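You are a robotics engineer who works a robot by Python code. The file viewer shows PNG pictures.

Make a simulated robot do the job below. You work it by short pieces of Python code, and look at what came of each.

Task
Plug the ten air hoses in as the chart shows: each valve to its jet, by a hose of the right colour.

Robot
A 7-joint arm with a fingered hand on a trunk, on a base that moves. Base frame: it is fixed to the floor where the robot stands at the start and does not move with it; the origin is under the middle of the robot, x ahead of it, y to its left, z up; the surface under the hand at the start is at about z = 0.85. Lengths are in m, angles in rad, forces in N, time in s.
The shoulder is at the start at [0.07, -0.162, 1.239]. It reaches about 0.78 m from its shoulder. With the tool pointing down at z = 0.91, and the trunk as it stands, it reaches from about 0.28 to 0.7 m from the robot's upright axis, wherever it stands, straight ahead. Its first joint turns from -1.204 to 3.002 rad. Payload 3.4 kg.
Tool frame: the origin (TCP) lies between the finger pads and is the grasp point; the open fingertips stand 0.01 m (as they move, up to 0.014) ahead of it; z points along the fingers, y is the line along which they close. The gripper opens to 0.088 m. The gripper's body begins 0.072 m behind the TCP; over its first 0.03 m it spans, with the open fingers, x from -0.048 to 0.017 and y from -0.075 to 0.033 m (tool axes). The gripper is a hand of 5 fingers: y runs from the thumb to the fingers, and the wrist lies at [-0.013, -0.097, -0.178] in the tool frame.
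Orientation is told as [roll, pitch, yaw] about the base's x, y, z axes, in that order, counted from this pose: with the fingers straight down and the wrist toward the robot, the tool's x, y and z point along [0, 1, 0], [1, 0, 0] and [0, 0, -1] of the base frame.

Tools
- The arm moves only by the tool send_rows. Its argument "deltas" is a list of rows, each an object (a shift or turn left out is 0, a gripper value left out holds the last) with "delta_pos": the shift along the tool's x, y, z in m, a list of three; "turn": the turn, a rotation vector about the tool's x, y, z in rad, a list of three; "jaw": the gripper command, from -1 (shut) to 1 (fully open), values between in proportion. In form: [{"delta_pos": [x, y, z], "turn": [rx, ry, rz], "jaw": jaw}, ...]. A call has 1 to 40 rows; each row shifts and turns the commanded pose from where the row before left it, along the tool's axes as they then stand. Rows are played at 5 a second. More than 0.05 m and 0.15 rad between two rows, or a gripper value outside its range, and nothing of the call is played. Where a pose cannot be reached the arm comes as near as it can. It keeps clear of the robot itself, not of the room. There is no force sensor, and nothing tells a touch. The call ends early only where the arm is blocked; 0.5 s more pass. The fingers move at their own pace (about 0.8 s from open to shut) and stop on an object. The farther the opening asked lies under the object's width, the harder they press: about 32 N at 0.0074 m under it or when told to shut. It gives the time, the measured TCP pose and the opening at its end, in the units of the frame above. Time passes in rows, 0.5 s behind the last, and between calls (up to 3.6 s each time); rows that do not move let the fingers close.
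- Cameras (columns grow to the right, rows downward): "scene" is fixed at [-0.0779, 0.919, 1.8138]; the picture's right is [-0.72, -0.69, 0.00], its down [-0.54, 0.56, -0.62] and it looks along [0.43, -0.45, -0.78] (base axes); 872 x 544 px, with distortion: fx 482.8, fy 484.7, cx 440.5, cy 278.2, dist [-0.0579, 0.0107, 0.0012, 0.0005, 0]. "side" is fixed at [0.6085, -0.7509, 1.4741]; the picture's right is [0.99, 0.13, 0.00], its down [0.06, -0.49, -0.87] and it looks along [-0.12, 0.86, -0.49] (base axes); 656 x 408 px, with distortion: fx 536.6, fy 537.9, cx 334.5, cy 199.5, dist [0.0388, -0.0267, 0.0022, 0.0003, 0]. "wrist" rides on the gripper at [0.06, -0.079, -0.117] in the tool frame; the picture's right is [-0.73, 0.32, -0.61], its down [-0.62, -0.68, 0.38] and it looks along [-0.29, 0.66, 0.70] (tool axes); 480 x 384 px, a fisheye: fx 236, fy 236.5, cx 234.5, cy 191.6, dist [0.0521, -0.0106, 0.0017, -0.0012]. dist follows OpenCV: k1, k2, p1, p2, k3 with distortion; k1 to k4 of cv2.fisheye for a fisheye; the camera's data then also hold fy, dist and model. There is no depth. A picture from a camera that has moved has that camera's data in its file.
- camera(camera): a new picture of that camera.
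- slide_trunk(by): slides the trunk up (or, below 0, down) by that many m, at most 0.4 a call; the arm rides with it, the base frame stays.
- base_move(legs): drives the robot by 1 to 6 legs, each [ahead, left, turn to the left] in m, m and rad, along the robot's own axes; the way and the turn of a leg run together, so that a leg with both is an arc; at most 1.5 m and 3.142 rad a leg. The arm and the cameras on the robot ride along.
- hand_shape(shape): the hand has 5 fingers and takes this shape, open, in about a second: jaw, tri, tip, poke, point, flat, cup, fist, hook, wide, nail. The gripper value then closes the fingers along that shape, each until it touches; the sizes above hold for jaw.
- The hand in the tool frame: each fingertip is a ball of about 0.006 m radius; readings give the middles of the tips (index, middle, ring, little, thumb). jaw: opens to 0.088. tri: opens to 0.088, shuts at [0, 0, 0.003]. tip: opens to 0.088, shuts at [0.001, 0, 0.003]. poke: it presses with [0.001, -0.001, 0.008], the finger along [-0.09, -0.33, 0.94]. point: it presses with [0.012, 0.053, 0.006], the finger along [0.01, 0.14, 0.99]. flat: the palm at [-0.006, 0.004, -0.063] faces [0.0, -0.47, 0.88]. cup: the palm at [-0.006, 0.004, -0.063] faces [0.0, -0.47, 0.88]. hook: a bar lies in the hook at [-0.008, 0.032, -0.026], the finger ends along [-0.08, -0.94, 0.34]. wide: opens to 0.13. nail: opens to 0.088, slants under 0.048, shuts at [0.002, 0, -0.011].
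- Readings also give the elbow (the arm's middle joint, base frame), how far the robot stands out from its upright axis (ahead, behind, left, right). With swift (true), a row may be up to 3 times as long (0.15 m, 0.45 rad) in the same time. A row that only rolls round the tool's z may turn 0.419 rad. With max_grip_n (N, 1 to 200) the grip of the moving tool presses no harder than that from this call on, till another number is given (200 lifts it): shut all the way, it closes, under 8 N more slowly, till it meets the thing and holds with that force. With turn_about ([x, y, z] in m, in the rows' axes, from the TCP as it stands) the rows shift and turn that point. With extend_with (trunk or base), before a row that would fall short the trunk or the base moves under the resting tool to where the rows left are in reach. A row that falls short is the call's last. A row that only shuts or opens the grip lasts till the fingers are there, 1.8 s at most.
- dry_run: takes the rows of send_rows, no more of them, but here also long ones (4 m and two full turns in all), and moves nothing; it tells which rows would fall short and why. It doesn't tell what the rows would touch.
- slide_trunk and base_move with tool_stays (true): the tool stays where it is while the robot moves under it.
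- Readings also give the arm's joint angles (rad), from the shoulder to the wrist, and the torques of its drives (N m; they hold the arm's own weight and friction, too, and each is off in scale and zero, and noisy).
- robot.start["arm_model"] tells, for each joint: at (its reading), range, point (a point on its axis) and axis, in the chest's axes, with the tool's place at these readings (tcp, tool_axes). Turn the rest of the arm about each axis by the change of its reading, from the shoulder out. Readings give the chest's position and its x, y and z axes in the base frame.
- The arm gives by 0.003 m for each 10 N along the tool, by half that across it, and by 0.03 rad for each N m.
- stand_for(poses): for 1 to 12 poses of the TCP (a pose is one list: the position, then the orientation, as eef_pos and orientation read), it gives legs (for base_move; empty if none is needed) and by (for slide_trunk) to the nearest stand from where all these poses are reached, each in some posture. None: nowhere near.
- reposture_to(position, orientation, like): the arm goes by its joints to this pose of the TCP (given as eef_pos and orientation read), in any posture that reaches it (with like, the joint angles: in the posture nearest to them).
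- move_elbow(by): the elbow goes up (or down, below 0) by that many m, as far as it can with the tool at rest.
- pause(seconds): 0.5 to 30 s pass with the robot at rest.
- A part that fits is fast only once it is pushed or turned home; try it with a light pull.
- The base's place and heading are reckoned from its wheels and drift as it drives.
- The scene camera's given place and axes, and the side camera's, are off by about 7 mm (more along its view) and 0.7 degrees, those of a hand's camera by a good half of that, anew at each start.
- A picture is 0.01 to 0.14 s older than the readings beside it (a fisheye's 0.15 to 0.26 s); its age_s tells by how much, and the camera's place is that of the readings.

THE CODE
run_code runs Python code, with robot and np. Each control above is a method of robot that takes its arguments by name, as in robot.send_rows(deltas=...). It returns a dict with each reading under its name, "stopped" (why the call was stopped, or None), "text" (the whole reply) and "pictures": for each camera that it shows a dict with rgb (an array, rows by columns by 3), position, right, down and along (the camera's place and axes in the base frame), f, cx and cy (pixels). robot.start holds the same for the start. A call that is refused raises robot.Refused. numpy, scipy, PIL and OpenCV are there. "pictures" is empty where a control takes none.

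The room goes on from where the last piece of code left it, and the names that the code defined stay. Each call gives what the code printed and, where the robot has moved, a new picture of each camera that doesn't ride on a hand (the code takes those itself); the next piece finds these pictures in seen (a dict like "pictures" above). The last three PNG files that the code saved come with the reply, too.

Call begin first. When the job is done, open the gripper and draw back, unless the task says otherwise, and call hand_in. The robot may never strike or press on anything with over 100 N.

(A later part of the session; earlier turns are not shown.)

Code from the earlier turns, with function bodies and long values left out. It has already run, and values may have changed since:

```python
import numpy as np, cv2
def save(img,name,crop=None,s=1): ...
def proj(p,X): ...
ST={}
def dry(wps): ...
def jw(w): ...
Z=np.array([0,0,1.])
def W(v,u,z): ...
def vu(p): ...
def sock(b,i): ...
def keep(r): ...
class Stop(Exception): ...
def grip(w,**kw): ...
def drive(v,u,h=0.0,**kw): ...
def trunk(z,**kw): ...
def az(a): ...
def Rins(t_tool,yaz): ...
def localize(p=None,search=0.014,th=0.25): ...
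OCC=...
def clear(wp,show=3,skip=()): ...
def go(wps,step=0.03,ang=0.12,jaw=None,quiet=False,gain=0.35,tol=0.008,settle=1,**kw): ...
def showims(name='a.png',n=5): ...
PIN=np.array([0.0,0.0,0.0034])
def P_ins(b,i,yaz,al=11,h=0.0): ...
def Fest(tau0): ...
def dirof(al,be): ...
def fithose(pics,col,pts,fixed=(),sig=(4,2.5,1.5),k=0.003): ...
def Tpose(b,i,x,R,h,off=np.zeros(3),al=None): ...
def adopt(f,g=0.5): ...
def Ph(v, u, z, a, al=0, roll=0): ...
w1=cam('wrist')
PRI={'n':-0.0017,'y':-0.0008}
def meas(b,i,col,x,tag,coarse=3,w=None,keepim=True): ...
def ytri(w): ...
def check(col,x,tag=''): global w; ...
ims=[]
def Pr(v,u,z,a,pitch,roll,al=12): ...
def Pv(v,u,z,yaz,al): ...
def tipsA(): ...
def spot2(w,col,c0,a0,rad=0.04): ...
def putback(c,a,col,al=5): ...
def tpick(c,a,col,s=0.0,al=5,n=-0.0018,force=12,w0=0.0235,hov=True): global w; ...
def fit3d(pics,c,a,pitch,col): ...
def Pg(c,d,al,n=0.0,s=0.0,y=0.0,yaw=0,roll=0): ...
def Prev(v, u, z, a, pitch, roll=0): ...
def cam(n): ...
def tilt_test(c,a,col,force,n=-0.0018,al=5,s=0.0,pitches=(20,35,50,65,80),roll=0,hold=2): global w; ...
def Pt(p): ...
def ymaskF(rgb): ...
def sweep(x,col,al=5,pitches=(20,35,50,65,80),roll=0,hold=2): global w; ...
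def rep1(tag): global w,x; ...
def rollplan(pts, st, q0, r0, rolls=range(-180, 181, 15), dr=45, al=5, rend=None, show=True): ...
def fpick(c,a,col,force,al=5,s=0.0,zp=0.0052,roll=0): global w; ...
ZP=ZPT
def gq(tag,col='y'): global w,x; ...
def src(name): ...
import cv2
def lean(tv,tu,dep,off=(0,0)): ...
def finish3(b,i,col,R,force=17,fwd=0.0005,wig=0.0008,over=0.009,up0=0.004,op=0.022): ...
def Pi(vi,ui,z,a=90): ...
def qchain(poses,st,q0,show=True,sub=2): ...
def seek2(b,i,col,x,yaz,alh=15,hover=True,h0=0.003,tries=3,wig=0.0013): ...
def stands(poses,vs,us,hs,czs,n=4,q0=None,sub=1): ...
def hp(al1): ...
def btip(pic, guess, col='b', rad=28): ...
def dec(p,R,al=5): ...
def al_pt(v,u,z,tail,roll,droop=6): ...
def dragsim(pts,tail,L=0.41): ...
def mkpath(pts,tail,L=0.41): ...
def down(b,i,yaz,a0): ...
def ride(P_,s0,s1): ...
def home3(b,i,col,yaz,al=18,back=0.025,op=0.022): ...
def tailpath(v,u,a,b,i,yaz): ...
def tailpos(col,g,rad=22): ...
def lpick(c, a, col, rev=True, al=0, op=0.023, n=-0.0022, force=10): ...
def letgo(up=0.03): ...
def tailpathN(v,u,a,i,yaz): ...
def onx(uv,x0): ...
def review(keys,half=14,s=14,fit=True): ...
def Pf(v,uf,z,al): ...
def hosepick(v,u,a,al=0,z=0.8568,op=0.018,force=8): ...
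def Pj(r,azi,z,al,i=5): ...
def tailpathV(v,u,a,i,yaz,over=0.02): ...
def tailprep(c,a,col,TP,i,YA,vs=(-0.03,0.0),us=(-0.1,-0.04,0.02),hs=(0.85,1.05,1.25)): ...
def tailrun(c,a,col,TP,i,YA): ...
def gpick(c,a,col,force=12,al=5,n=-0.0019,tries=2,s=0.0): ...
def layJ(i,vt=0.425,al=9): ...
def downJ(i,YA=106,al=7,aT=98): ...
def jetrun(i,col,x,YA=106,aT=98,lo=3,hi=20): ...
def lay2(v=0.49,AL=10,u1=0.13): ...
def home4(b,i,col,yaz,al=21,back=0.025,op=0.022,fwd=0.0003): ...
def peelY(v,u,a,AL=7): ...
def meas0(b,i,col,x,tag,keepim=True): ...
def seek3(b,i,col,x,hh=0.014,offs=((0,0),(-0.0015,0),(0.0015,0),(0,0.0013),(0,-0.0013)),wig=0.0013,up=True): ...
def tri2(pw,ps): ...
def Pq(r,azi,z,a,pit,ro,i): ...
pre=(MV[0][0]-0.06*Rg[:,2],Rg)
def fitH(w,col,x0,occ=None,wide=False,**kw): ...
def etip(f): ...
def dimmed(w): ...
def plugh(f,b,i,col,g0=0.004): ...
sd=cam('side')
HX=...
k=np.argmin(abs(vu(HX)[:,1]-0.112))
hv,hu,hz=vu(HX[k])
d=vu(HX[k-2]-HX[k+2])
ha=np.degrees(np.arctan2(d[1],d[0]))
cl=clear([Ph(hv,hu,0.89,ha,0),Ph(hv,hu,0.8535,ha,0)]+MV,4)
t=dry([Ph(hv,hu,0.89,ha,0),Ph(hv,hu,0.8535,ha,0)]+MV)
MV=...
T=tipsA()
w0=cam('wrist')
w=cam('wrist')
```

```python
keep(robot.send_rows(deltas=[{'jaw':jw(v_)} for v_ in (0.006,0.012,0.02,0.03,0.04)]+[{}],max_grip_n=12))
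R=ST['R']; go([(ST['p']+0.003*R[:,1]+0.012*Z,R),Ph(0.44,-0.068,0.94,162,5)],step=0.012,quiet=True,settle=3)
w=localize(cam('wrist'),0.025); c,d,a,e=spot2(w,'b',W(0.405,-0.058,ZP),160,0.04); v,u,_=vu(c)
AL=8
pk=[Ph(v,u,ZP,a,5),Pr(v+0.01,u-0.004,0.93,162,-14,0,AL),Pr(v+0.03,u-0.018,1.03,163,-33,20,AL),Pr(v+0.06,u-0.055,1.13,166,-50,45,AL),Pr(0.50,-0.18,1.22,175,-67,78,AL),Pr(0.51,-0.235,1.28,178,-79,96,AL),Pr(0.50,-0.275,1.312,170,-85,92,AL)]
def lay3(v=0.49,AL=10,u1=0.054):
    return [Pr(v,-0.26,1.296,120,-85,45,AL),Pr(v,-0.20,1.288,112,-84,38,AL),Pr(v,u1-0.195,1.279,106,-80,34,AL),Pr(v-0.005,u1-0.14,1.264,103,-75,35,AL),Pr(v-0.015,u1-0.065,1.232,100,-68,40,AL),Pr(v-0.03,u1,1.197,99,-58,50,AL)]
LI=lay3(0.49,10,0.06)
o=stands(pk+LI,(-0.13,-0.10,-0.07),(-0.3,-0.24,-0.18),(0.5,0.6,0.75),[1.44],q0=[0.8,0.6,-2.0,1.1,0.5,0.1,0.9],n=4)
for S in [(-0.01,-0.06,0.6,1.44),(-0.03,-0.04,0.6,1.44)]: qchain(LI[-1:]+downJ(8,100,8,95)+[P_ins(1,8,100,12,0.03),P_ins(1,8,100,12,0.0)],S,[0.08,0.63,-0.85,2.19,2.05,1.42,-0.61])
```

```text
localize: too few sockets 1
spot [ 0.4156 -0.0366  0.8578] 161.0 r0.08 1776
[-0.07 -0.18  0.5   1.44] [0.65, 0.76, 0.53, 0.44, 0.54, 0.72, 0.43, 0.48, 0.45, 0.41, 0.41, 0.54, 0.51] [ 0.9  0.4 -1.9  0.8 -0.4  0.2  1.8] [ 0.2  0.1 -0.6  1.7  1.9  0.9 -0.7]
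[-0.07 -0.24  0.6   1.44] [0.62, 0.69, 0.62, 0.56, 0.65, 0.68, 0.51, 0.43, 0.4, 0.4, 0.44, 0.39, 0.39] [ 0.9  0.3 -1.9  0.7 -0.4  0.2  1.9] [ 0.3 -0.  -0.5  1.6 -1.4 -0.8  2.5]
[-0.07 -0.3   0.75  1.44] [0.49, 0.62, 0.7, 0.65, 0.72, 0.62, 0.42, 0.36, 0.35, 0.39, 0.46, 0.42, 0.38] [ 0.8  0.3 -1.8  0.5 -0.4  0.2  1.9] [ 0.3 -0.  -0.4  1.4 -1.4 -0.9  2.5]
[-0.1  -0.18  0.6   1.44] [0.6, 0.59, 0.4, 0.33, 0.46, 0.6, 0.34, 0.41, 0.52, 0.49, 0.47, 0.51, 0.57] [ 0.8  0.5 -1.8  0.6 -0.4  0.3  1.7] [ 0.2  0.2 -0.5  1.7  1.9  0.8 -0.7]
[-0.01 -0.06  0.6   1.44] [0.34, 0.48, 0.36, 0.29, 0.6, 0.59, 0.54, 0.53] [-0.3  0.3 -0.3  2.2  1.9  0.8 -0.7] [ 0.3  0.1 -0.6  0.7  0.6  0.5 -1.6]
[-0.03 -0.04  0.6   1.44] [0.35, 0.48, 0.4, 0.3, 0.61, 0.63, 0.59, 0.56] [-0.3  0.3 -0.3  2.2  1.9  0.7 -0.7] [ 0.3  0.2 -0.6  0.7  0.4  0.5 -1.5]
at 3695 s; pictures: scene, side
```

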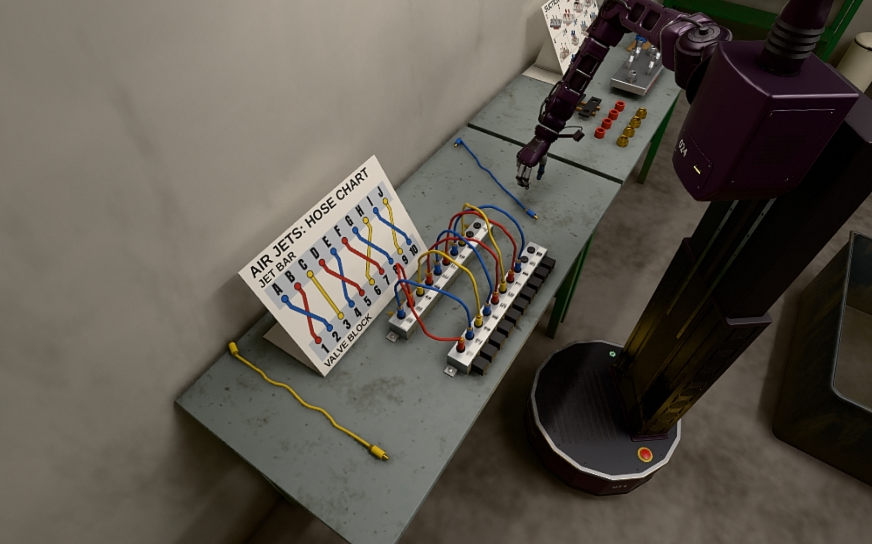

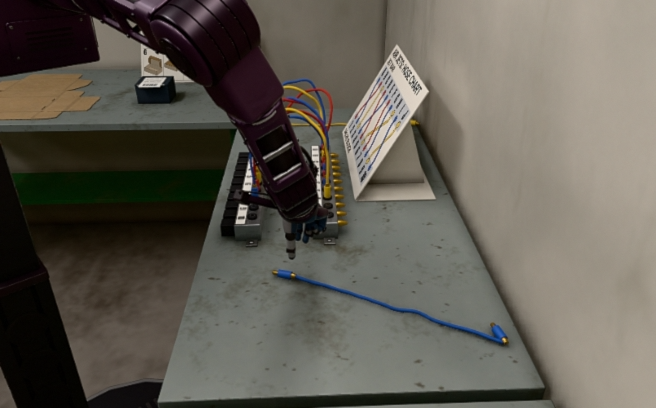

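```python
ims.clear()
go([Ph(0.44,-0.05,0.99,161,5)],quiet=True)
trunk(1.44,tool_stays=True); drive(-0.07,-0.22,0.58,tool_stays=True)
go([Ph(v+0.02,u-0.005,0.93,a,5)],quiet=True,settle=3,jaw=jw(0.027))
w=localize(cam('wrist'),0.025); c,d,a,e=spot2(w,'b',c,a,0.04)
t=dry([Ph(*vu(c),a,5)]+pk[1:]+LI); print(t.split('fingertips')[0]); assert t.startswith('every') and e<0.16
try:
    x=gpick(c,a,'b',al=5)
    PRI['y']=0.5*PRI['y']+0.5*(ytri(cam('wrist'))/1000+0.0004)
    go(pk[1:4],step=0.02,ang=0.09,quiet=True,settle=1); x=check('b',x,'p3')
    assert ST['he']<0.27 and x[3]>np.radians(-4)
    go(pk[4:],step=0.012,ang=0.09,quiet=True,settle=2); x=check('b',x,'p6')
finally: showims('b.png')
```

```text
trunk t3699 vuz[0.4388, -0.0496, 0.9935] w0.0399 q[0.94, 1.47, -1.99, 1.78, 0.19, 0.09, 0.96] elb[0.36, -0.26, 1.4] base[-0.006, 0.044, 0.648] cz1.438 
drive t3706 vuz[0.4332, -0.0464, 0.994] w0.0399 q[1.41, 0.58, -2.38, 1.38, 0.53, -0.05, 1.26] elb[0.38, -0.3, 1.38] base[-0.072, -0.228, 0.587] cz1.438 
localize n 2 good 2 shift [ 0.5 -3.   0.1] yaw -0.0017 tilt [0.0002 0.0001] res 0.05
localize: too few sockets 1
spot [ 0.4154 -0.0381  0.8578] 160.9 r0.08 1817
every row is in reach

plug [ 0.4154 -0.0377  0.8578] 161.4 res 0.074 moved [ 0.   0.4 -0. ]
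   down [-0.3 -1.5  1.4] [ 5.1 -2.5] r0.08
   down [ 0.5 -1.1  1.5] [ 5.1 -2.1] r0.09
   down [ 0.  -1.2  1. ] [ 5.  -2.9] r0.09
   down [ 0.1 -0.   0.6] [ 5.  -0.3] r0.09
   shut [-0.7 -0.8  2.3] [5.  0.3] r0.14 tips y -0.8 0.0084
   in-hand fit [ 0.7 -2.9  0.4] [-1.7 -2.3] r0.14
   lifted [-0.2 -2.6  0.7] [-1.  -1.8] r0.13 ty -0.8 w 0.0088
   depth [3.  1.6 1.2] [[8.1, 10.2, 3.8], [-7.2, 9.9, 2.7], [-0.4, -11.7, 2.2]]
spot [ 0.4147 -0.0366  0.8578] 154.1 r0.08 1690
   down [-1.2 -0.7 -0.2] [ 5.1 -1.7] r0.09
   down [ 0.1 -1.9 -0.5] [ 5.1 -1.4] r0.09
   shut [ 0.8 -2.   2.3] [ 5.  -0.6] r0.13 tips y 0.2 0.0136
   lifted [ 0.9 -2.6  1.6] [ 3.  -0.2] r0.13 ty 0.1 w 0.0129
   depth [1.5 2.9 0.6] [[7.0, 11.5, 2.8], [-8.1, 10.9, 3.4], [-0.3, -11.0, 1.5]]
   p3 [ 1.6 -3.1  1.3] [5.1 0.4] r0.14 ty 0.4 w 0.0129
   p6 [ 1.  -2.4  1.2] [7.7 0.9] r0.13 ty 0.0 w 0.011
at 3739 s; pictures: scene, side, b.png
```

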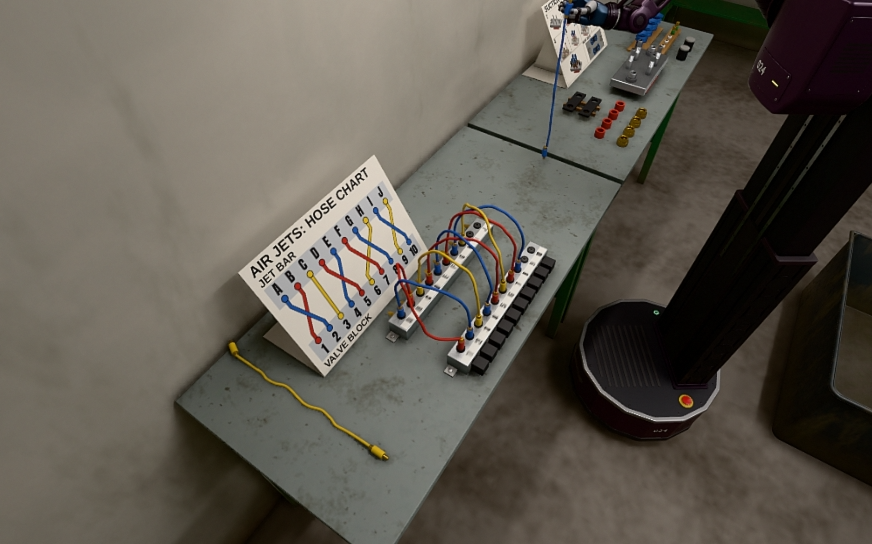

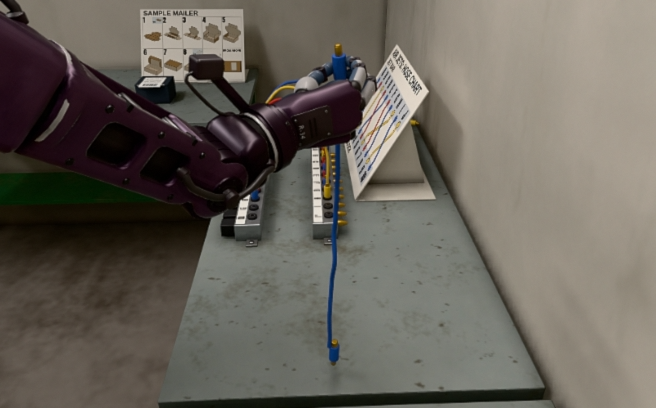

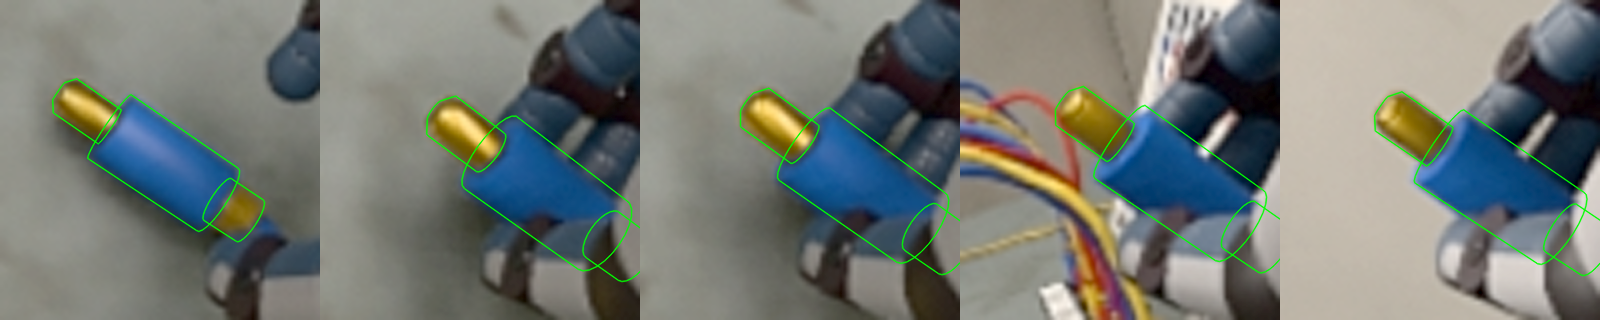

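```python
sd=cam('side'); sc=cam('scene')
save(np.hstack([cv2.resize(sd['rgb'][315:385,298:368],None,fx=9,fy=9,interpolation=cv2.INTER_CUBIC),cv2.resize(sc['rgb'][125:175,520:570],(630,630),interpolation=cv2.INTER_CUBIC)]),'a.png')
```

```text
at 3744 s; pictures: a.png
```

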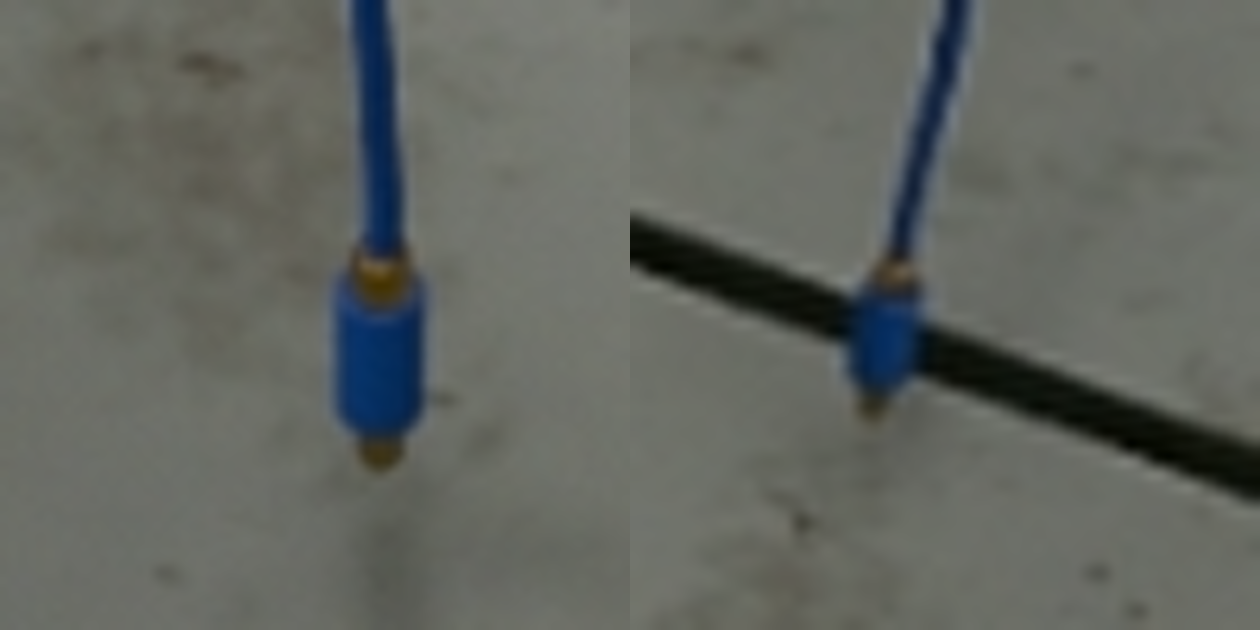

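```python
ims.clear(); fr=[]; S3=(-0.03,-0.04,0.6,1.44)
try:
    for k,P in enumerate(LI):
        go([P],step=0.012,ang=0.06,quiet=True,settle=0,gain=0 if k<5 else 0.35)
        fr.append(cv2.resize(cam('side')['rgb'][200:400,240:420],None,fx=1.7,fy=1.7))
    x=check('b',x,'L5'); save(np.hstack(fr),'a.png')
    assert ST['he']<0.27 and x[3]>np.radians(-2)
    drive(*S3[:3],tool_stays=True); x=check('b',x,'S3')
finally: showims('b.png')
```

```text
L5 [ 0.8 -2.7  1.3] [7.8 0.4] r0.13 ty -0.3 w 0.0104
drive t3761 vuz[0.4564, 0.0486, 1.1993] w0.0106 q[0.17, 0.88, -0.99, 2.17, 2.06, 1.41, -0.36] elb[0.28, -0.29, 1.23] base[-0.038, -0.044, 0.596] cz1.439 
   S3 [ 0.8 -2.2  1.1] [6.8 0.4] r0.14 ty -0.7 w 0.0106
at 3761 s; pictures: scene, side, a.png, b.png
```

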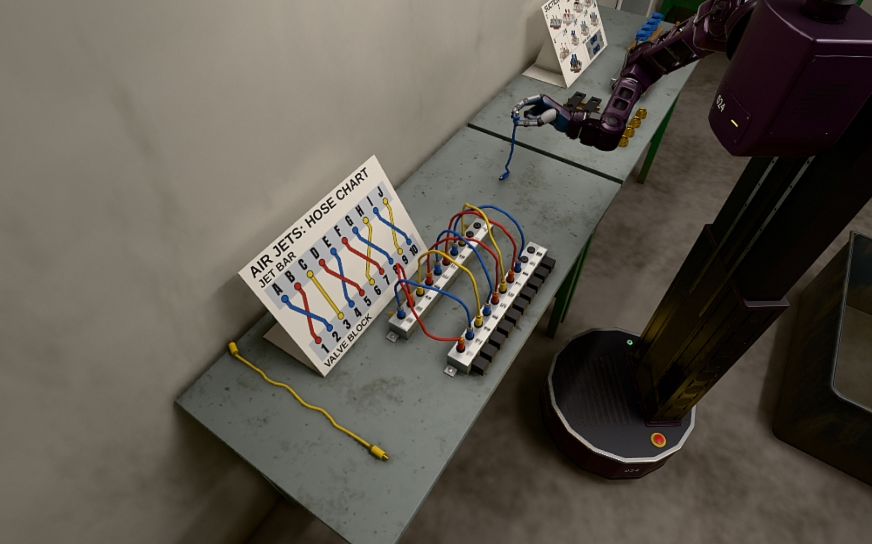

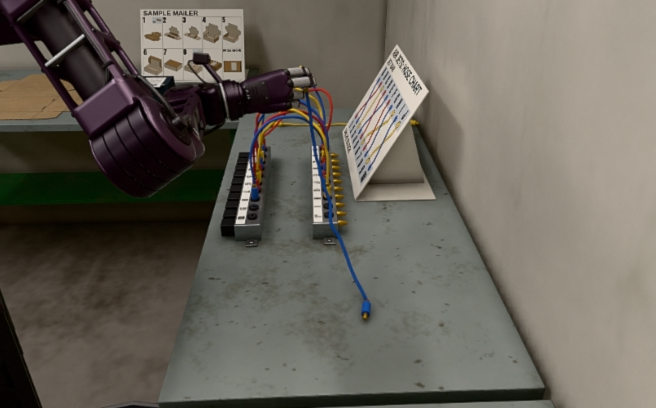

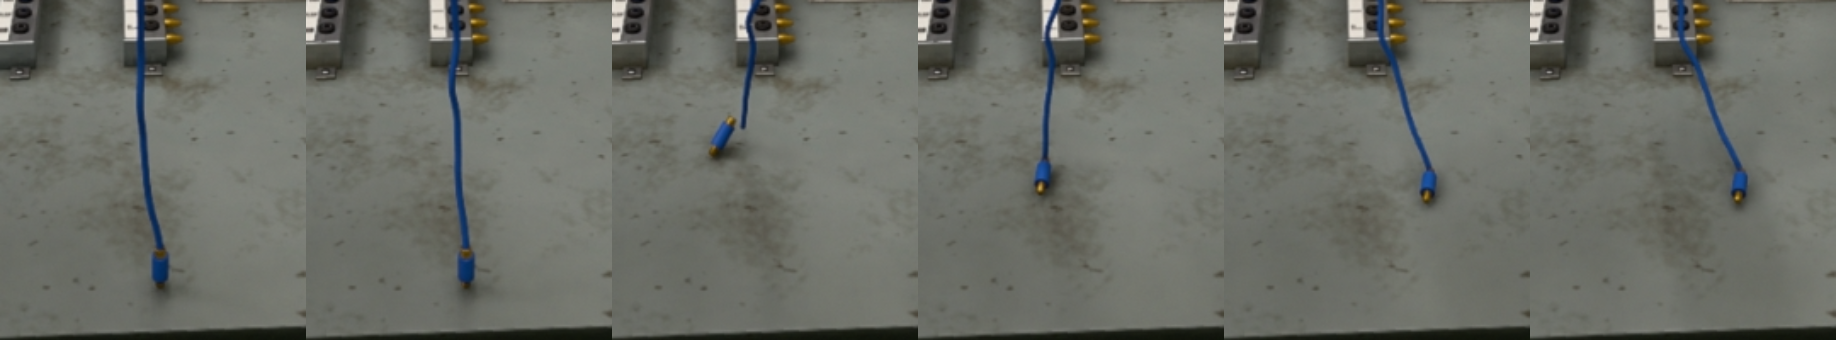

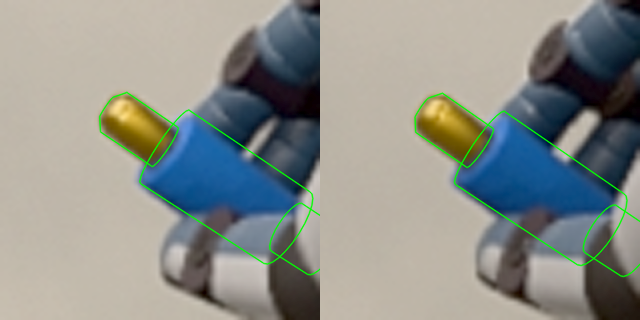

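```python
open('lib75.py','w').write('''
def belowmask(f,b,i,up=0.001):
    c=sock(b,i); e=(f['position']-c)*[1,1,0]; e/=np.linalg.norm(e); t=np.cross(Z,e)
    m=np.zeros((384,480),np.uint8); cv2.fillPoly(m,[np.round(proj(f,np.array([c+up*Z+0.02*t,c+up*Z,c+up*Z-0.02*t,c-0.03*Z-0.02*t,c-0.03*Z+0.02*t]))).astype(np.int32)],1)
    if f['position'][2]<0.897:
        v0=0.472 if b else 0.312; uc=vu(c)[1]; us=np.linspace(max(uc-0.09,0.088),uc+0.02,12)
        E=np.array([W(v0,u_,0.8915) for u_ in us]+[W(v0,u_,0.875) for u_ in us[::-1]])
        cv2.fillPoly(m,[np.round(proj(f,E)).astype(np.int32)],1)
    return np.maximum(OCC,m)
def seek4(b,i,col,x,yaz,alh=11,hh=0.013):
    Re=lambda x: Rins(dirof(max(np.radians(alh),x[3]),0.7*x[4]),yaz)
    lost=lambda x: ST['he']>0.33 or x[3]<np.radians(-8) or x[3]>np.radians(36) or x[0]<-0.0065
    R=Re(x); go([Tpose(b,i,x,R,0.03),Tpose(b,i,x,R,hh)+(0.01,)],step=0.02,ang=0.09,quiet=True,settle=3)
    for k in range(3):
        x,e,f,good=meas(b,i,col,x,'high',8 if k==0 else 4,keepim=k==0)
        if not good or lost(x): return False,x
        adopt(f,0.7); d=hh*Z-e
        if np.linalg.norm(d[:2])<0.0022: break
        go([(ST['p']+0.85*d,R)],step=0.008,quiet=True,gain=0,settle=3)
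    ray=ST['ray']; ST['tau0']=np.array(ST['r']['joint torques'])
    for o in (0,-0.0015,0.0015):
        go([(ST['p']+(o*ray+0.003*Z-e)*[0.8,0.8,1],R)],step=0.006,quiet=True,gain=0,settle=3); x,e=meas0(b,i,col,x,'low',False); ST['tau0']=np.array(ST['r']['joint torques'])
        if lost(x): return False,x
        ptop=ST['p']+0.6*(o*ray-e)*[1,1,0]; pd=ptop-(e[2]+0.0022)*Z; go([(ptop-0.001*Z,R),(pd,R)],step=0.003,quiet=True,gain=0,settle=0); xx=x
        for k in range(3):
            pd=pd-0.0012*Z; go([(pd+0.0012*az(t),R) for t in np.arange(5)*(80 if k%2==0 else -80)+200]+[(pd,R)],step=0.005,quiet=True,gain=0,settle=2); xx,e=meas0(b,i,col,xx,'in')
            if e[2]<-0.0042 or Fest(ST['tau0'])[2]<-6 or xx[0]<x[0]-0.0025: break
        if e[2]<-0.002: ST['e']=e; return True,xx
        go([(ST['p']+(ptop[2]-ST['p'][2])*Z,R)],step=0.004,quiet=True,gain=0,settle=3); x,e=meas0(b,i,col,xx,'up',False)
    go([(ST['p']+0.006*Z,R)],quiet=True,gain=0); return False,x
def jetrun(i,col,x,YA=106,aT=98,lo=3,hi=20):
    A=lambda: float(np.degrees(x[3])); u=vu(sock(1,i))[1]-0.268
    B=downJ(i,YA,float(np.clip(A(),2,15)),aT)
    go(B[:3],step=0.016,ang=0.09,quiet=True,settle=1); x=check(col,x,'B2 t%.1f'%ST['r']['time_s'])
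    for k in range(5):
        if ST['he']>0.27 or A()<-12 or A()>30: return False,x
        if lo<=A()<=hi: break
        P=Pr(0.49,0.205+u,1.062,aT,40,104 if A()<lo else 78,float(np.clip(A(),0,25)))
        if clear([(ST['p'],ST['R']),P],0)<0.005: print('no room for pulse'); break
        go([P],step=0.016,ang=0.1,quiet=True,settle=1,gain=0); x=check(col,x,'pulse t%.1f'%ST['r']['time_s'])
    B=downJ(i,YA,float(np.clip(A()+2,8,25)),aT)
    if clear([(ST['p'],ST['R'])]+B[3:],0)<0.003: print('no room'); return False,x
    go(B[3:],step=0.016,ang=0.1,quiet=True,settle=1); x=check(col,x,'B4 t%.1f'%ST['r']['time_s'])
    if ST['he']>0.27 or A()<-4 or A()>34:
        go([downJ(i,YA,float(np.clip(A(),0,30)),aT)[k] for k in (3,2)],step=0.016,ang=0.1,quiet=True,settle=1); return False,check(col,x,'back')
    return seek4(1,i,col,x,YA)
''')
exec(compile(open('lib75.py').read(),'/workdir/runs/start0/lib75.py','exec'))
ims.clear(); YA=105; aT=97
full=downJ(8,YA,7,aT)[:3]+downJ(8,YA,10,aT)[3:]+[P_ins(1,8,YA,11,0.03),P_ins(1,8,YA,11,-0.002)]
cl=clear([(ST['p'],ST['R'])]+full,4); t=dry(full); print(t.split('fingertips')[0]); assert cl>0.004 and t.startswith('every')
try:
    x=check('b',x,'start'); ok,x=jetrun(8,'b',x,YA,aT); print('result',ok)
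finally: showims('b.png')
```

```text
clear [('jsock', 7, 'thip', '36/36'), ('table', 10, 'cam', '36/36'), ('jet', 11, 'idip', '36/36'), ('plug1_7', 12, 'idip', '35/36')]
every row is in reach

   start [ 0.8 -2.2  1.1] [6.9 0.4] r0.14 ty -0.7 w 0.0106
   B2 t3765.7 [ 0.5 -1.4  1. ] [0.4 1. ] r0.13 ty -0.6 w 0.0103
   pulse t3767.3 [0.8 0.7 0.8] [-5.8  1.6] r0.18 ty -0.6 w 0.0102
   pulse t3768.6 [0.8 0.2 0.9] [-4.5  1.6] r0.17 ty -0.6 w 0.0102
   pulse t3769.2 [0.4 0.3 0.8] [-5.5  1.7] r0.17 ty -0.5 w 0.0102
   pulse t3770.2 [0.3 0.4 0.8] [-5.2  1.9] r0.17 ty -0.7 w 0.0105
   pulse t3770.7 [0.4 0.2 0.9] [-5.2  1.8] r0.17 ty -0.4 w 0.0104
   B4 t3773.4 [-0.5 -1.5  1. ] [4.  0.7] r0.17 ty -0.7 w 0.0094
   high [ 0.7 -1.9  1.3] [-8.5  1.5] r0.16 ray -2.6 side 3.7 z 12.0 tilt [-19.  -4.] 66 [ 1.6  2.  -0.2]
result False
at 3776 s; pictures: scene, side, b.png
```

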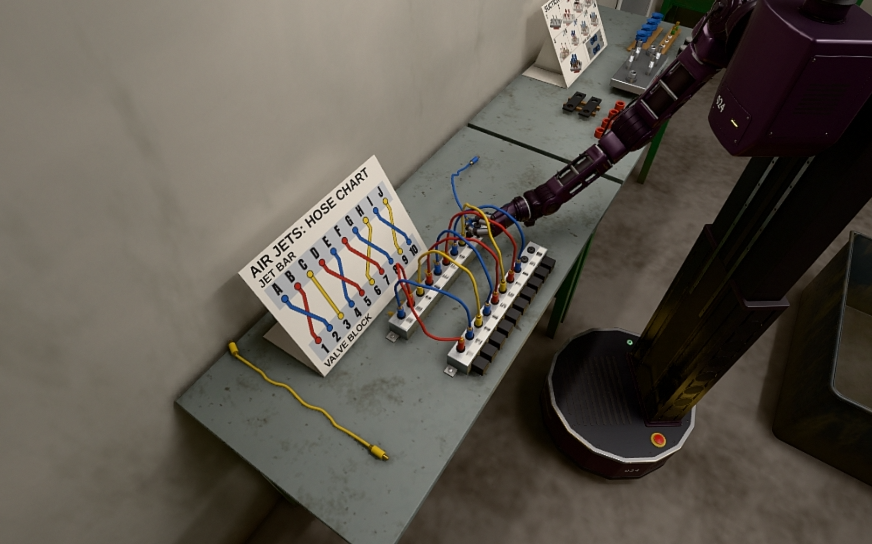

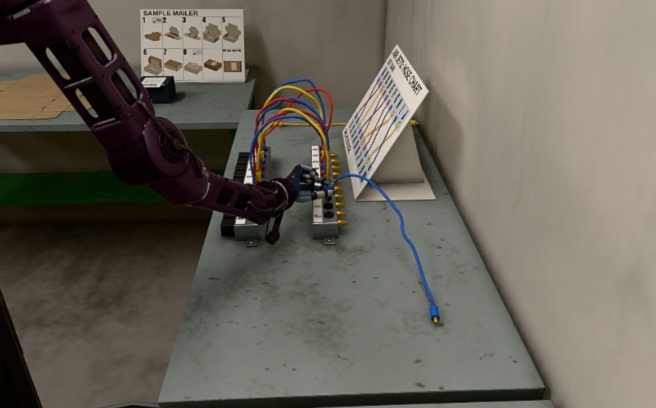

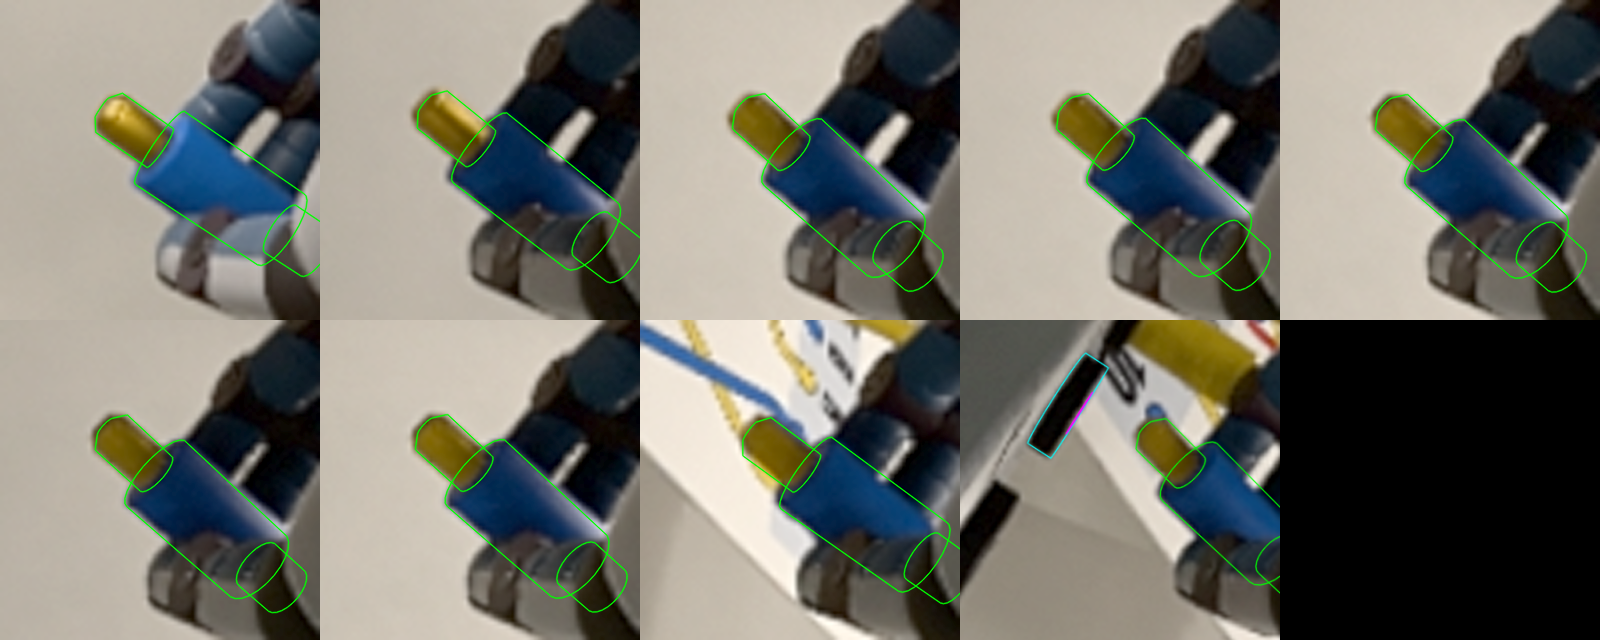

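```python
ims.clear()
try:
    x=check('b',x,'now'); A=lambda: float(np.degrees(x[3]))
    assert ST['he']<0.3 and A()>-35
    for ya in (140,132,125):
        wp=[Pv(0.50,0.145,0.975,118,2),Pv(0.50,0.135,1.0,ya,max(A()-3,-15))]
        cl=clear([(ST['p'],ST['R'])]+wp,2); t=dry(wp); print(t.split('fingertips')[0][:100])
        if cl>0.006 and t.startswith('every'): break
    else: raise Stop()
    go(wp,step=0.016,ang=0.1,quiet=True,settle=1); x=check('b',x,'yawed')
    for k in range(5):
        if A()>5 or A()<-30 or ST['he']>0.3: break
        keep(robot.send_rows(deltas=[{}]*3)); x=check('b',x,'wait t%.1f'%ST['r']['time_s'])
    if A()>0 and ST['he']<0.3: go([Pv(0.50,0.135,1.0,122,A())],ang=0.1,quiet=True,settle=1); x=check('b',x,'neutral')
finally: showims('b.png')
```

```text
now [-27.2  -1.4   0.8] [-31.4  -0.3] r0.20 ty -0.3 w 0.0118
clear [('plug1_7', 11, 'idip', '0/8'), ('jsock', 31, 'thip', '0/8')]
would fall short: row 2 (row 2: joint 6 at its end (1 is at the shoulder); short by 0.006 m and 0.12
clear [('plug1_7', 11, 'idip', '0/7'), ('jsock', 31, 'thip', '0/7')]
every row is in reach

   yawed [-31.6  -2.    1. ] [-7.6 -0.6] r0.06 ty 1.5 w 0.0
   wait t3784.0 [-32.6  -2.    1. ] [-3.  -0.4] r0.02 ty 1.5 w 0.0
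   wait t3784.8 [-33.  -2.   1.] [-3.  -0.4] r0.01 ty 1.5 w 0.0
   wait t3785.6 [-33.2  -2.    1. ] [-1.5 -0.4] r0.01 ty 1.5 w 0.0
   wait t3786.4 [-33.4  -2.    1. ] [ 0.4 -0.4] r0.01 ty 1.5 w 0.0
   wait t3787.2 [-33.6  -2.    1. ] [ 1.  -0.4] r0.01 ty 1.5 w 0.0
   neutral [-33.7  -2.    1. ] [ 2.3 -0.4] r0.01 ty 1.5 w 0.0
at 3788 s; pictures: scene, side, b.png
```

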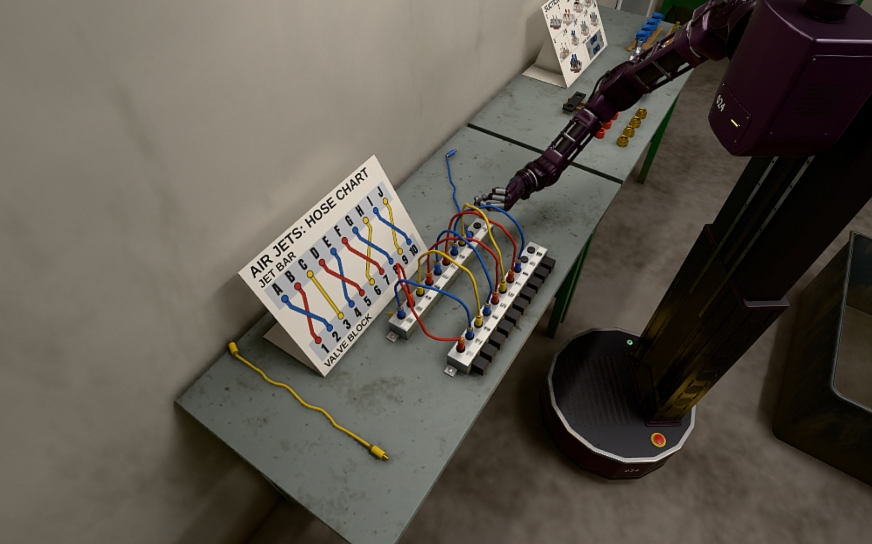

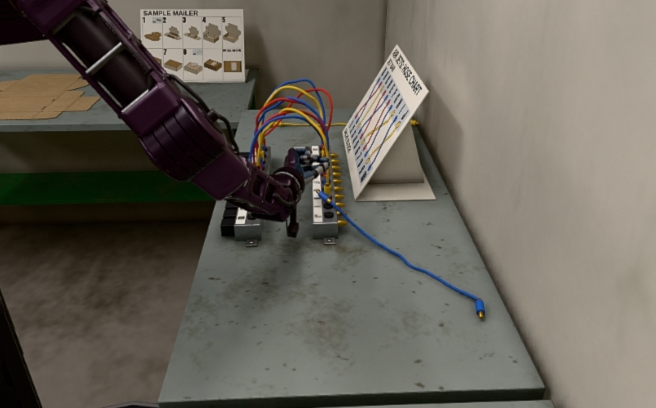

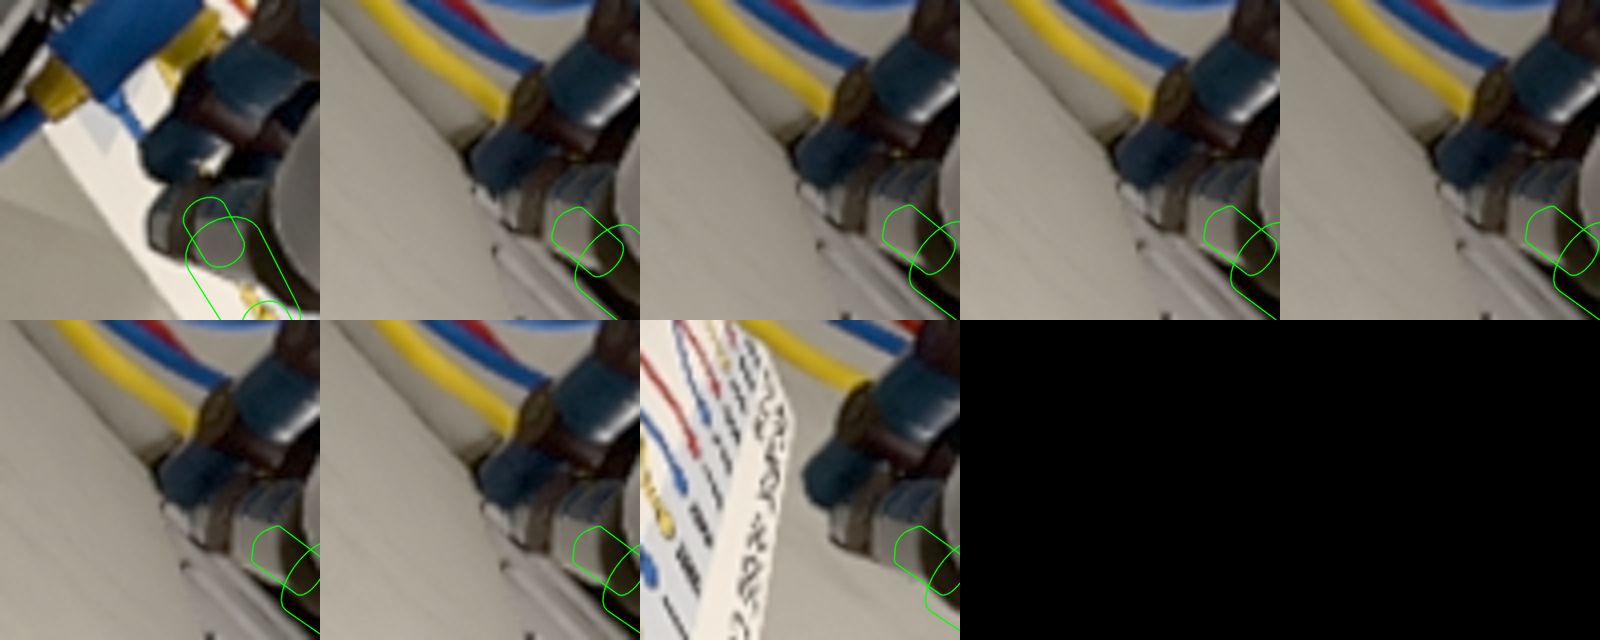

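```python
grip(0.024)
wp=[Pv(0.49,0.07,1.02,115,20),Pv(0.52,0.0,1.03,100,50),Ph(0.57,0.02,0.98,128,10)]; t=dry(wp); print(t.split('fingertips')[0]); assert t.startswith('every')
go(wp,step=0.02,quiet=True,settle=3)
w=localize(cam('wrist'),0.025); sd=cam('side'); sc=cam('scene')
HX,P=fithose([w,sd,sc],'b',[(0.51,0.135,0.90),(0.545,0.095,0.885),(0.59,0.05,0.868),(0.65,-0.01,0.856),(0.72,-0.08,0.855)],sig=(12,8,4,2,1.5)); print(vu(HX[::2]).round(3))
im=cv2.resize(w['rgb'],None,fx=2,fy=2,interpolation=cv2.INTER_CUBIC)
for uv in proj(w,HX): cv2.circle(im,tuple(np.round(uv*2+0.5).astype(int)),2,(255,0,0),-1)
save(im,'a.png')
im=cv2.resize(sd['rgb'],None,fx=4,fy=4,interpolation=cv2.INTER_CUBIC)
for uv in proj(sd,HX): cv2.circle(im,tuple(np.round(uv*4+1.5).astype(int)),2,(255,0,0),-1)
save(im[170*4:330*4,290*4:510*4],'b.png')
```

```text
every row is in reach

localize: too few sockets 1
[[ 0.517  0.147  0.897]
 [ 0.526  0.133  0.894]
 [ 0.536  0.12   0.891]
 [ 0.545  0.108  0.887]
 [ 0.555  0.096  0.882]
 [ 0.565  0.086  0.877]
 [ 0.574  0.077  0.871]
 [ 0.585  0.068  0.866]
 [ 0.597  0.057  0.862]
 [ 0.609  0.045  0.858]
 [ 0.623  0.031  0.856]
 [ 0.637  0.016  0.855]
 [ 0.651 -0.     0.855]
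 [ 0.665 -0.017  0.854]
 [ 0.68  -0.034  0.854]
 [ 0.694 -0.051  0.854]
 [ 0.709 -0.068  0.853]]
at 3794 s; pictures: scene, side, a.png, b.png
```

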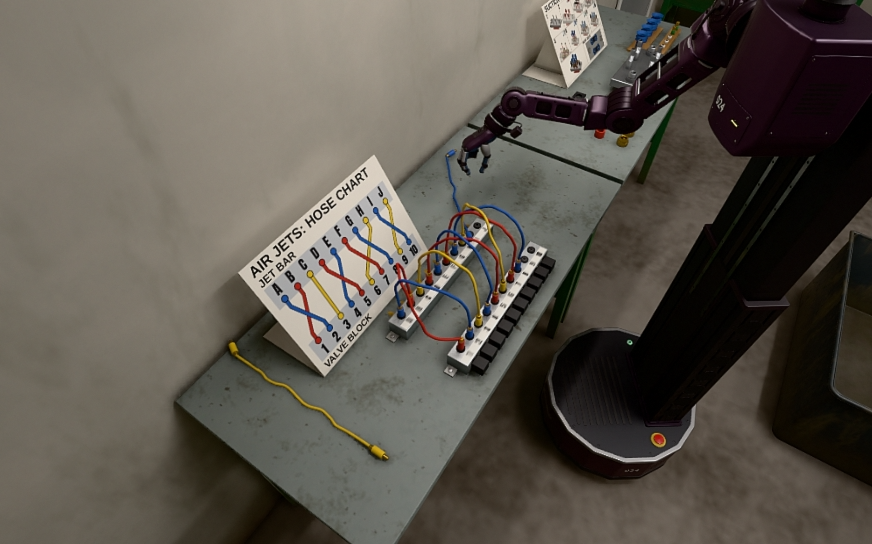

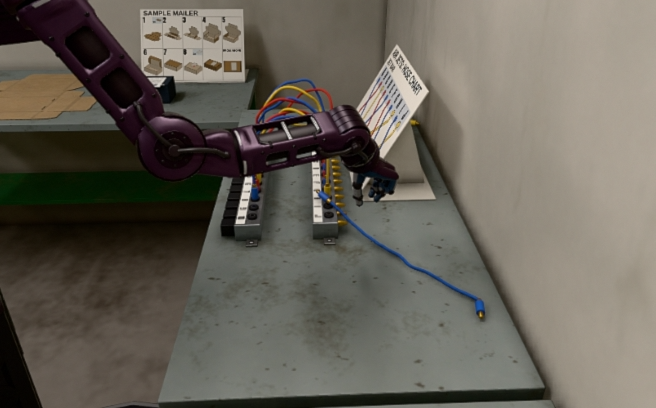

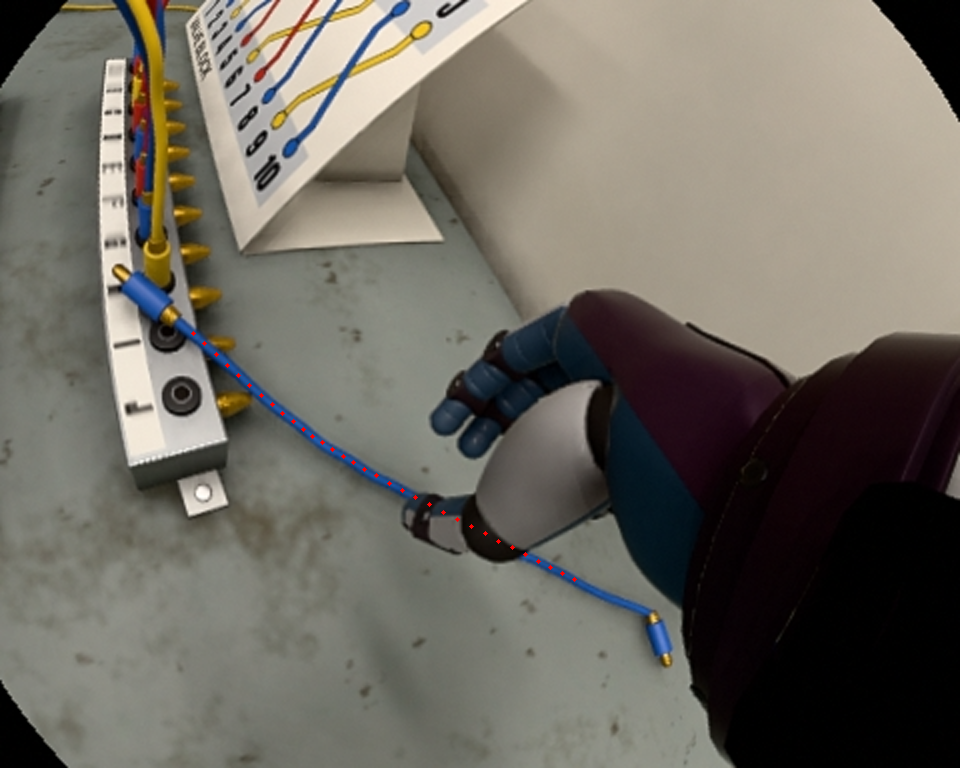

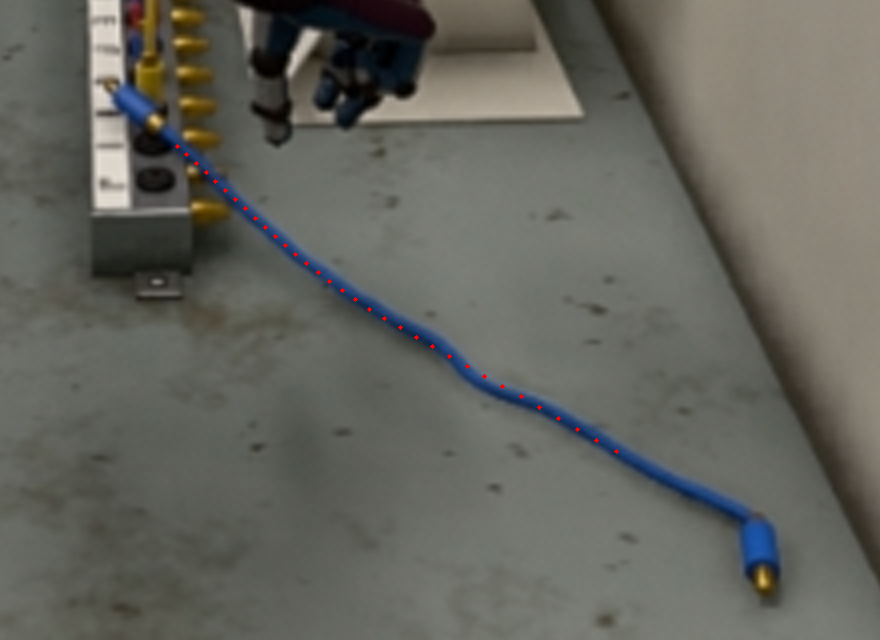

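```python
G=Ph(0.558,0.093,0.8785,133,18)
MV=[Ph(0.565,0.075,0.92,133,12),Ph(0.555,0.0,0.945,138,5),Ph(0.44,-0.06,0.925,166,0),Ph(0.46,-0.066,0.90,166,0),Ph(0.478,-0.071,0.88,166,0),Ph(0.495,-0.075,0.861,166,0)]
pre=(G[0]-0.04*G[1][:,2],G[1]); cl=clear([pre,G]+MV,3); t=dry([pre,G]+MV); print(t.split('fingertips')[0]); assert cl>0.004 and t.startswith('every')
go([pre],quiet=True,settle=2,jaw=jw(0.02)); go([G],step=0.008,quiet=True,settle=3)
keep(robot.send_rows(deltas=[{'jaw':-1},{'jaw':-1},{},{}],max_grip_n=6)); w0=cam('wrist'); T=tipsA(); print(T[[0,1,4]].tolist())
go(MV[:3],step=0.012,ang=0.06,quiet=True,settle=4); T=tipsA(); print(T[[0,1,4]].tolist()); w1=cam('wrist')
go(MV[3:],step=0.007,quiet=True,settle=3); w=cam('wrist'); save(np.hstack([w0['rgb'],w1['rgb'],w['rgb']]),'a.png',None,1.2)
```

```text
clear [('table', 18, 'thip', '29/29'), ('jet', 20, 'thip', '3/29'), ('noz', 34, 'idip', '3/29')]
would fall short: row 2 (row 2: the arm is stretched; short by 0.024 m and 0.0 rad; another posture of the arm reaches the last pose; with extend_with the robot looks for a place from which the rows are in reach)

Traceback (most recent call last):
  File "code498", line 3, in <module>
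    pre=(G[0]-0.04*G[1][:,2],G[1]); cl=clear([pre,G]+MV,3); t=dry([pre,G]+MV); print(t.split('fingertips')[0]); assert cl>0.004 and t.startswith('every')
                                                                                                                       ^^^^^^^^^^^^^^^^^^^^^^^^^^^^^^^^^^
AssertionError
at 3794 s; pictures: scene, side
```

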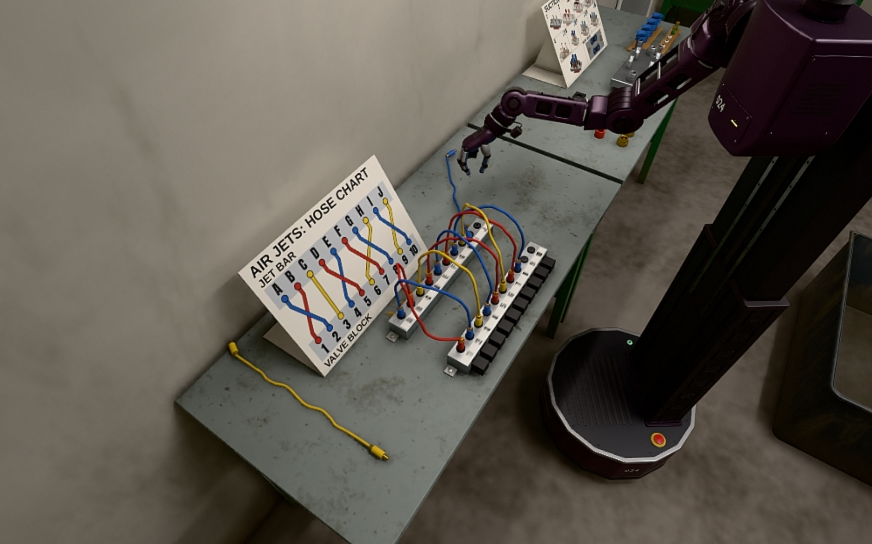

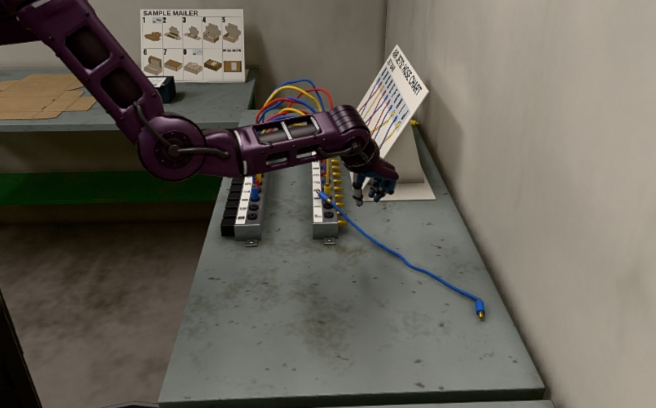

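```python
trunk(1.36,tool_stays=True)
t=dry([pre,G]+MV); print(t.split('fingertips')[0]); assert t.startswith('every')
go([pre],quiet=True,settle=2,jaw=jw(0.02)); w=localize(cam('wrist'),0.02); go([G],step=0.008,quiet=True,settle=3)
keep(robot.send_rows(deltas=[{'jaw':-1},{'jaw':-1},{},{}],max_grip_n=6)); w0=cam('wrist'); T=tipsA(); print(T[[0,1,4]].tolist())
go(MV[:3],step=0.012,ang=0.06,quiet=True,settle=4); T=tipsA(); print(T[[0,1,4]].tolist()); w1=cam('wrist')
go(MV[3:],step=0.007,quiet=True,settle=3); w=cam('wrist'); save(np.hstack([w0['rgb'],w1['rgb'],w['rgb']]),'a.png',None,1.2)
```

```text
trunk t3796 vuz[0.5719, 0.0209, 0.9844] w0.0246 q[0.34, 0.38, 0.16, 1.49, 0.6, -1.3, -0.19] elb[0.28, -0.17, 1.1] base[-0.038, -0.044, 0.596] cz1.361 
every row is in reach

localize: too few sockets 1
[[7.6, 0.0, 2.7], [-6.7, -1.4, 2.8], [0.1, -1.1, 3.4]]
[[6.6, 3.0, 3.7], [-8.1, 1.0, 1.8], [0.0, -2.6, 1.5]]
at 3812 s; pictures: scene, side, a.png
```

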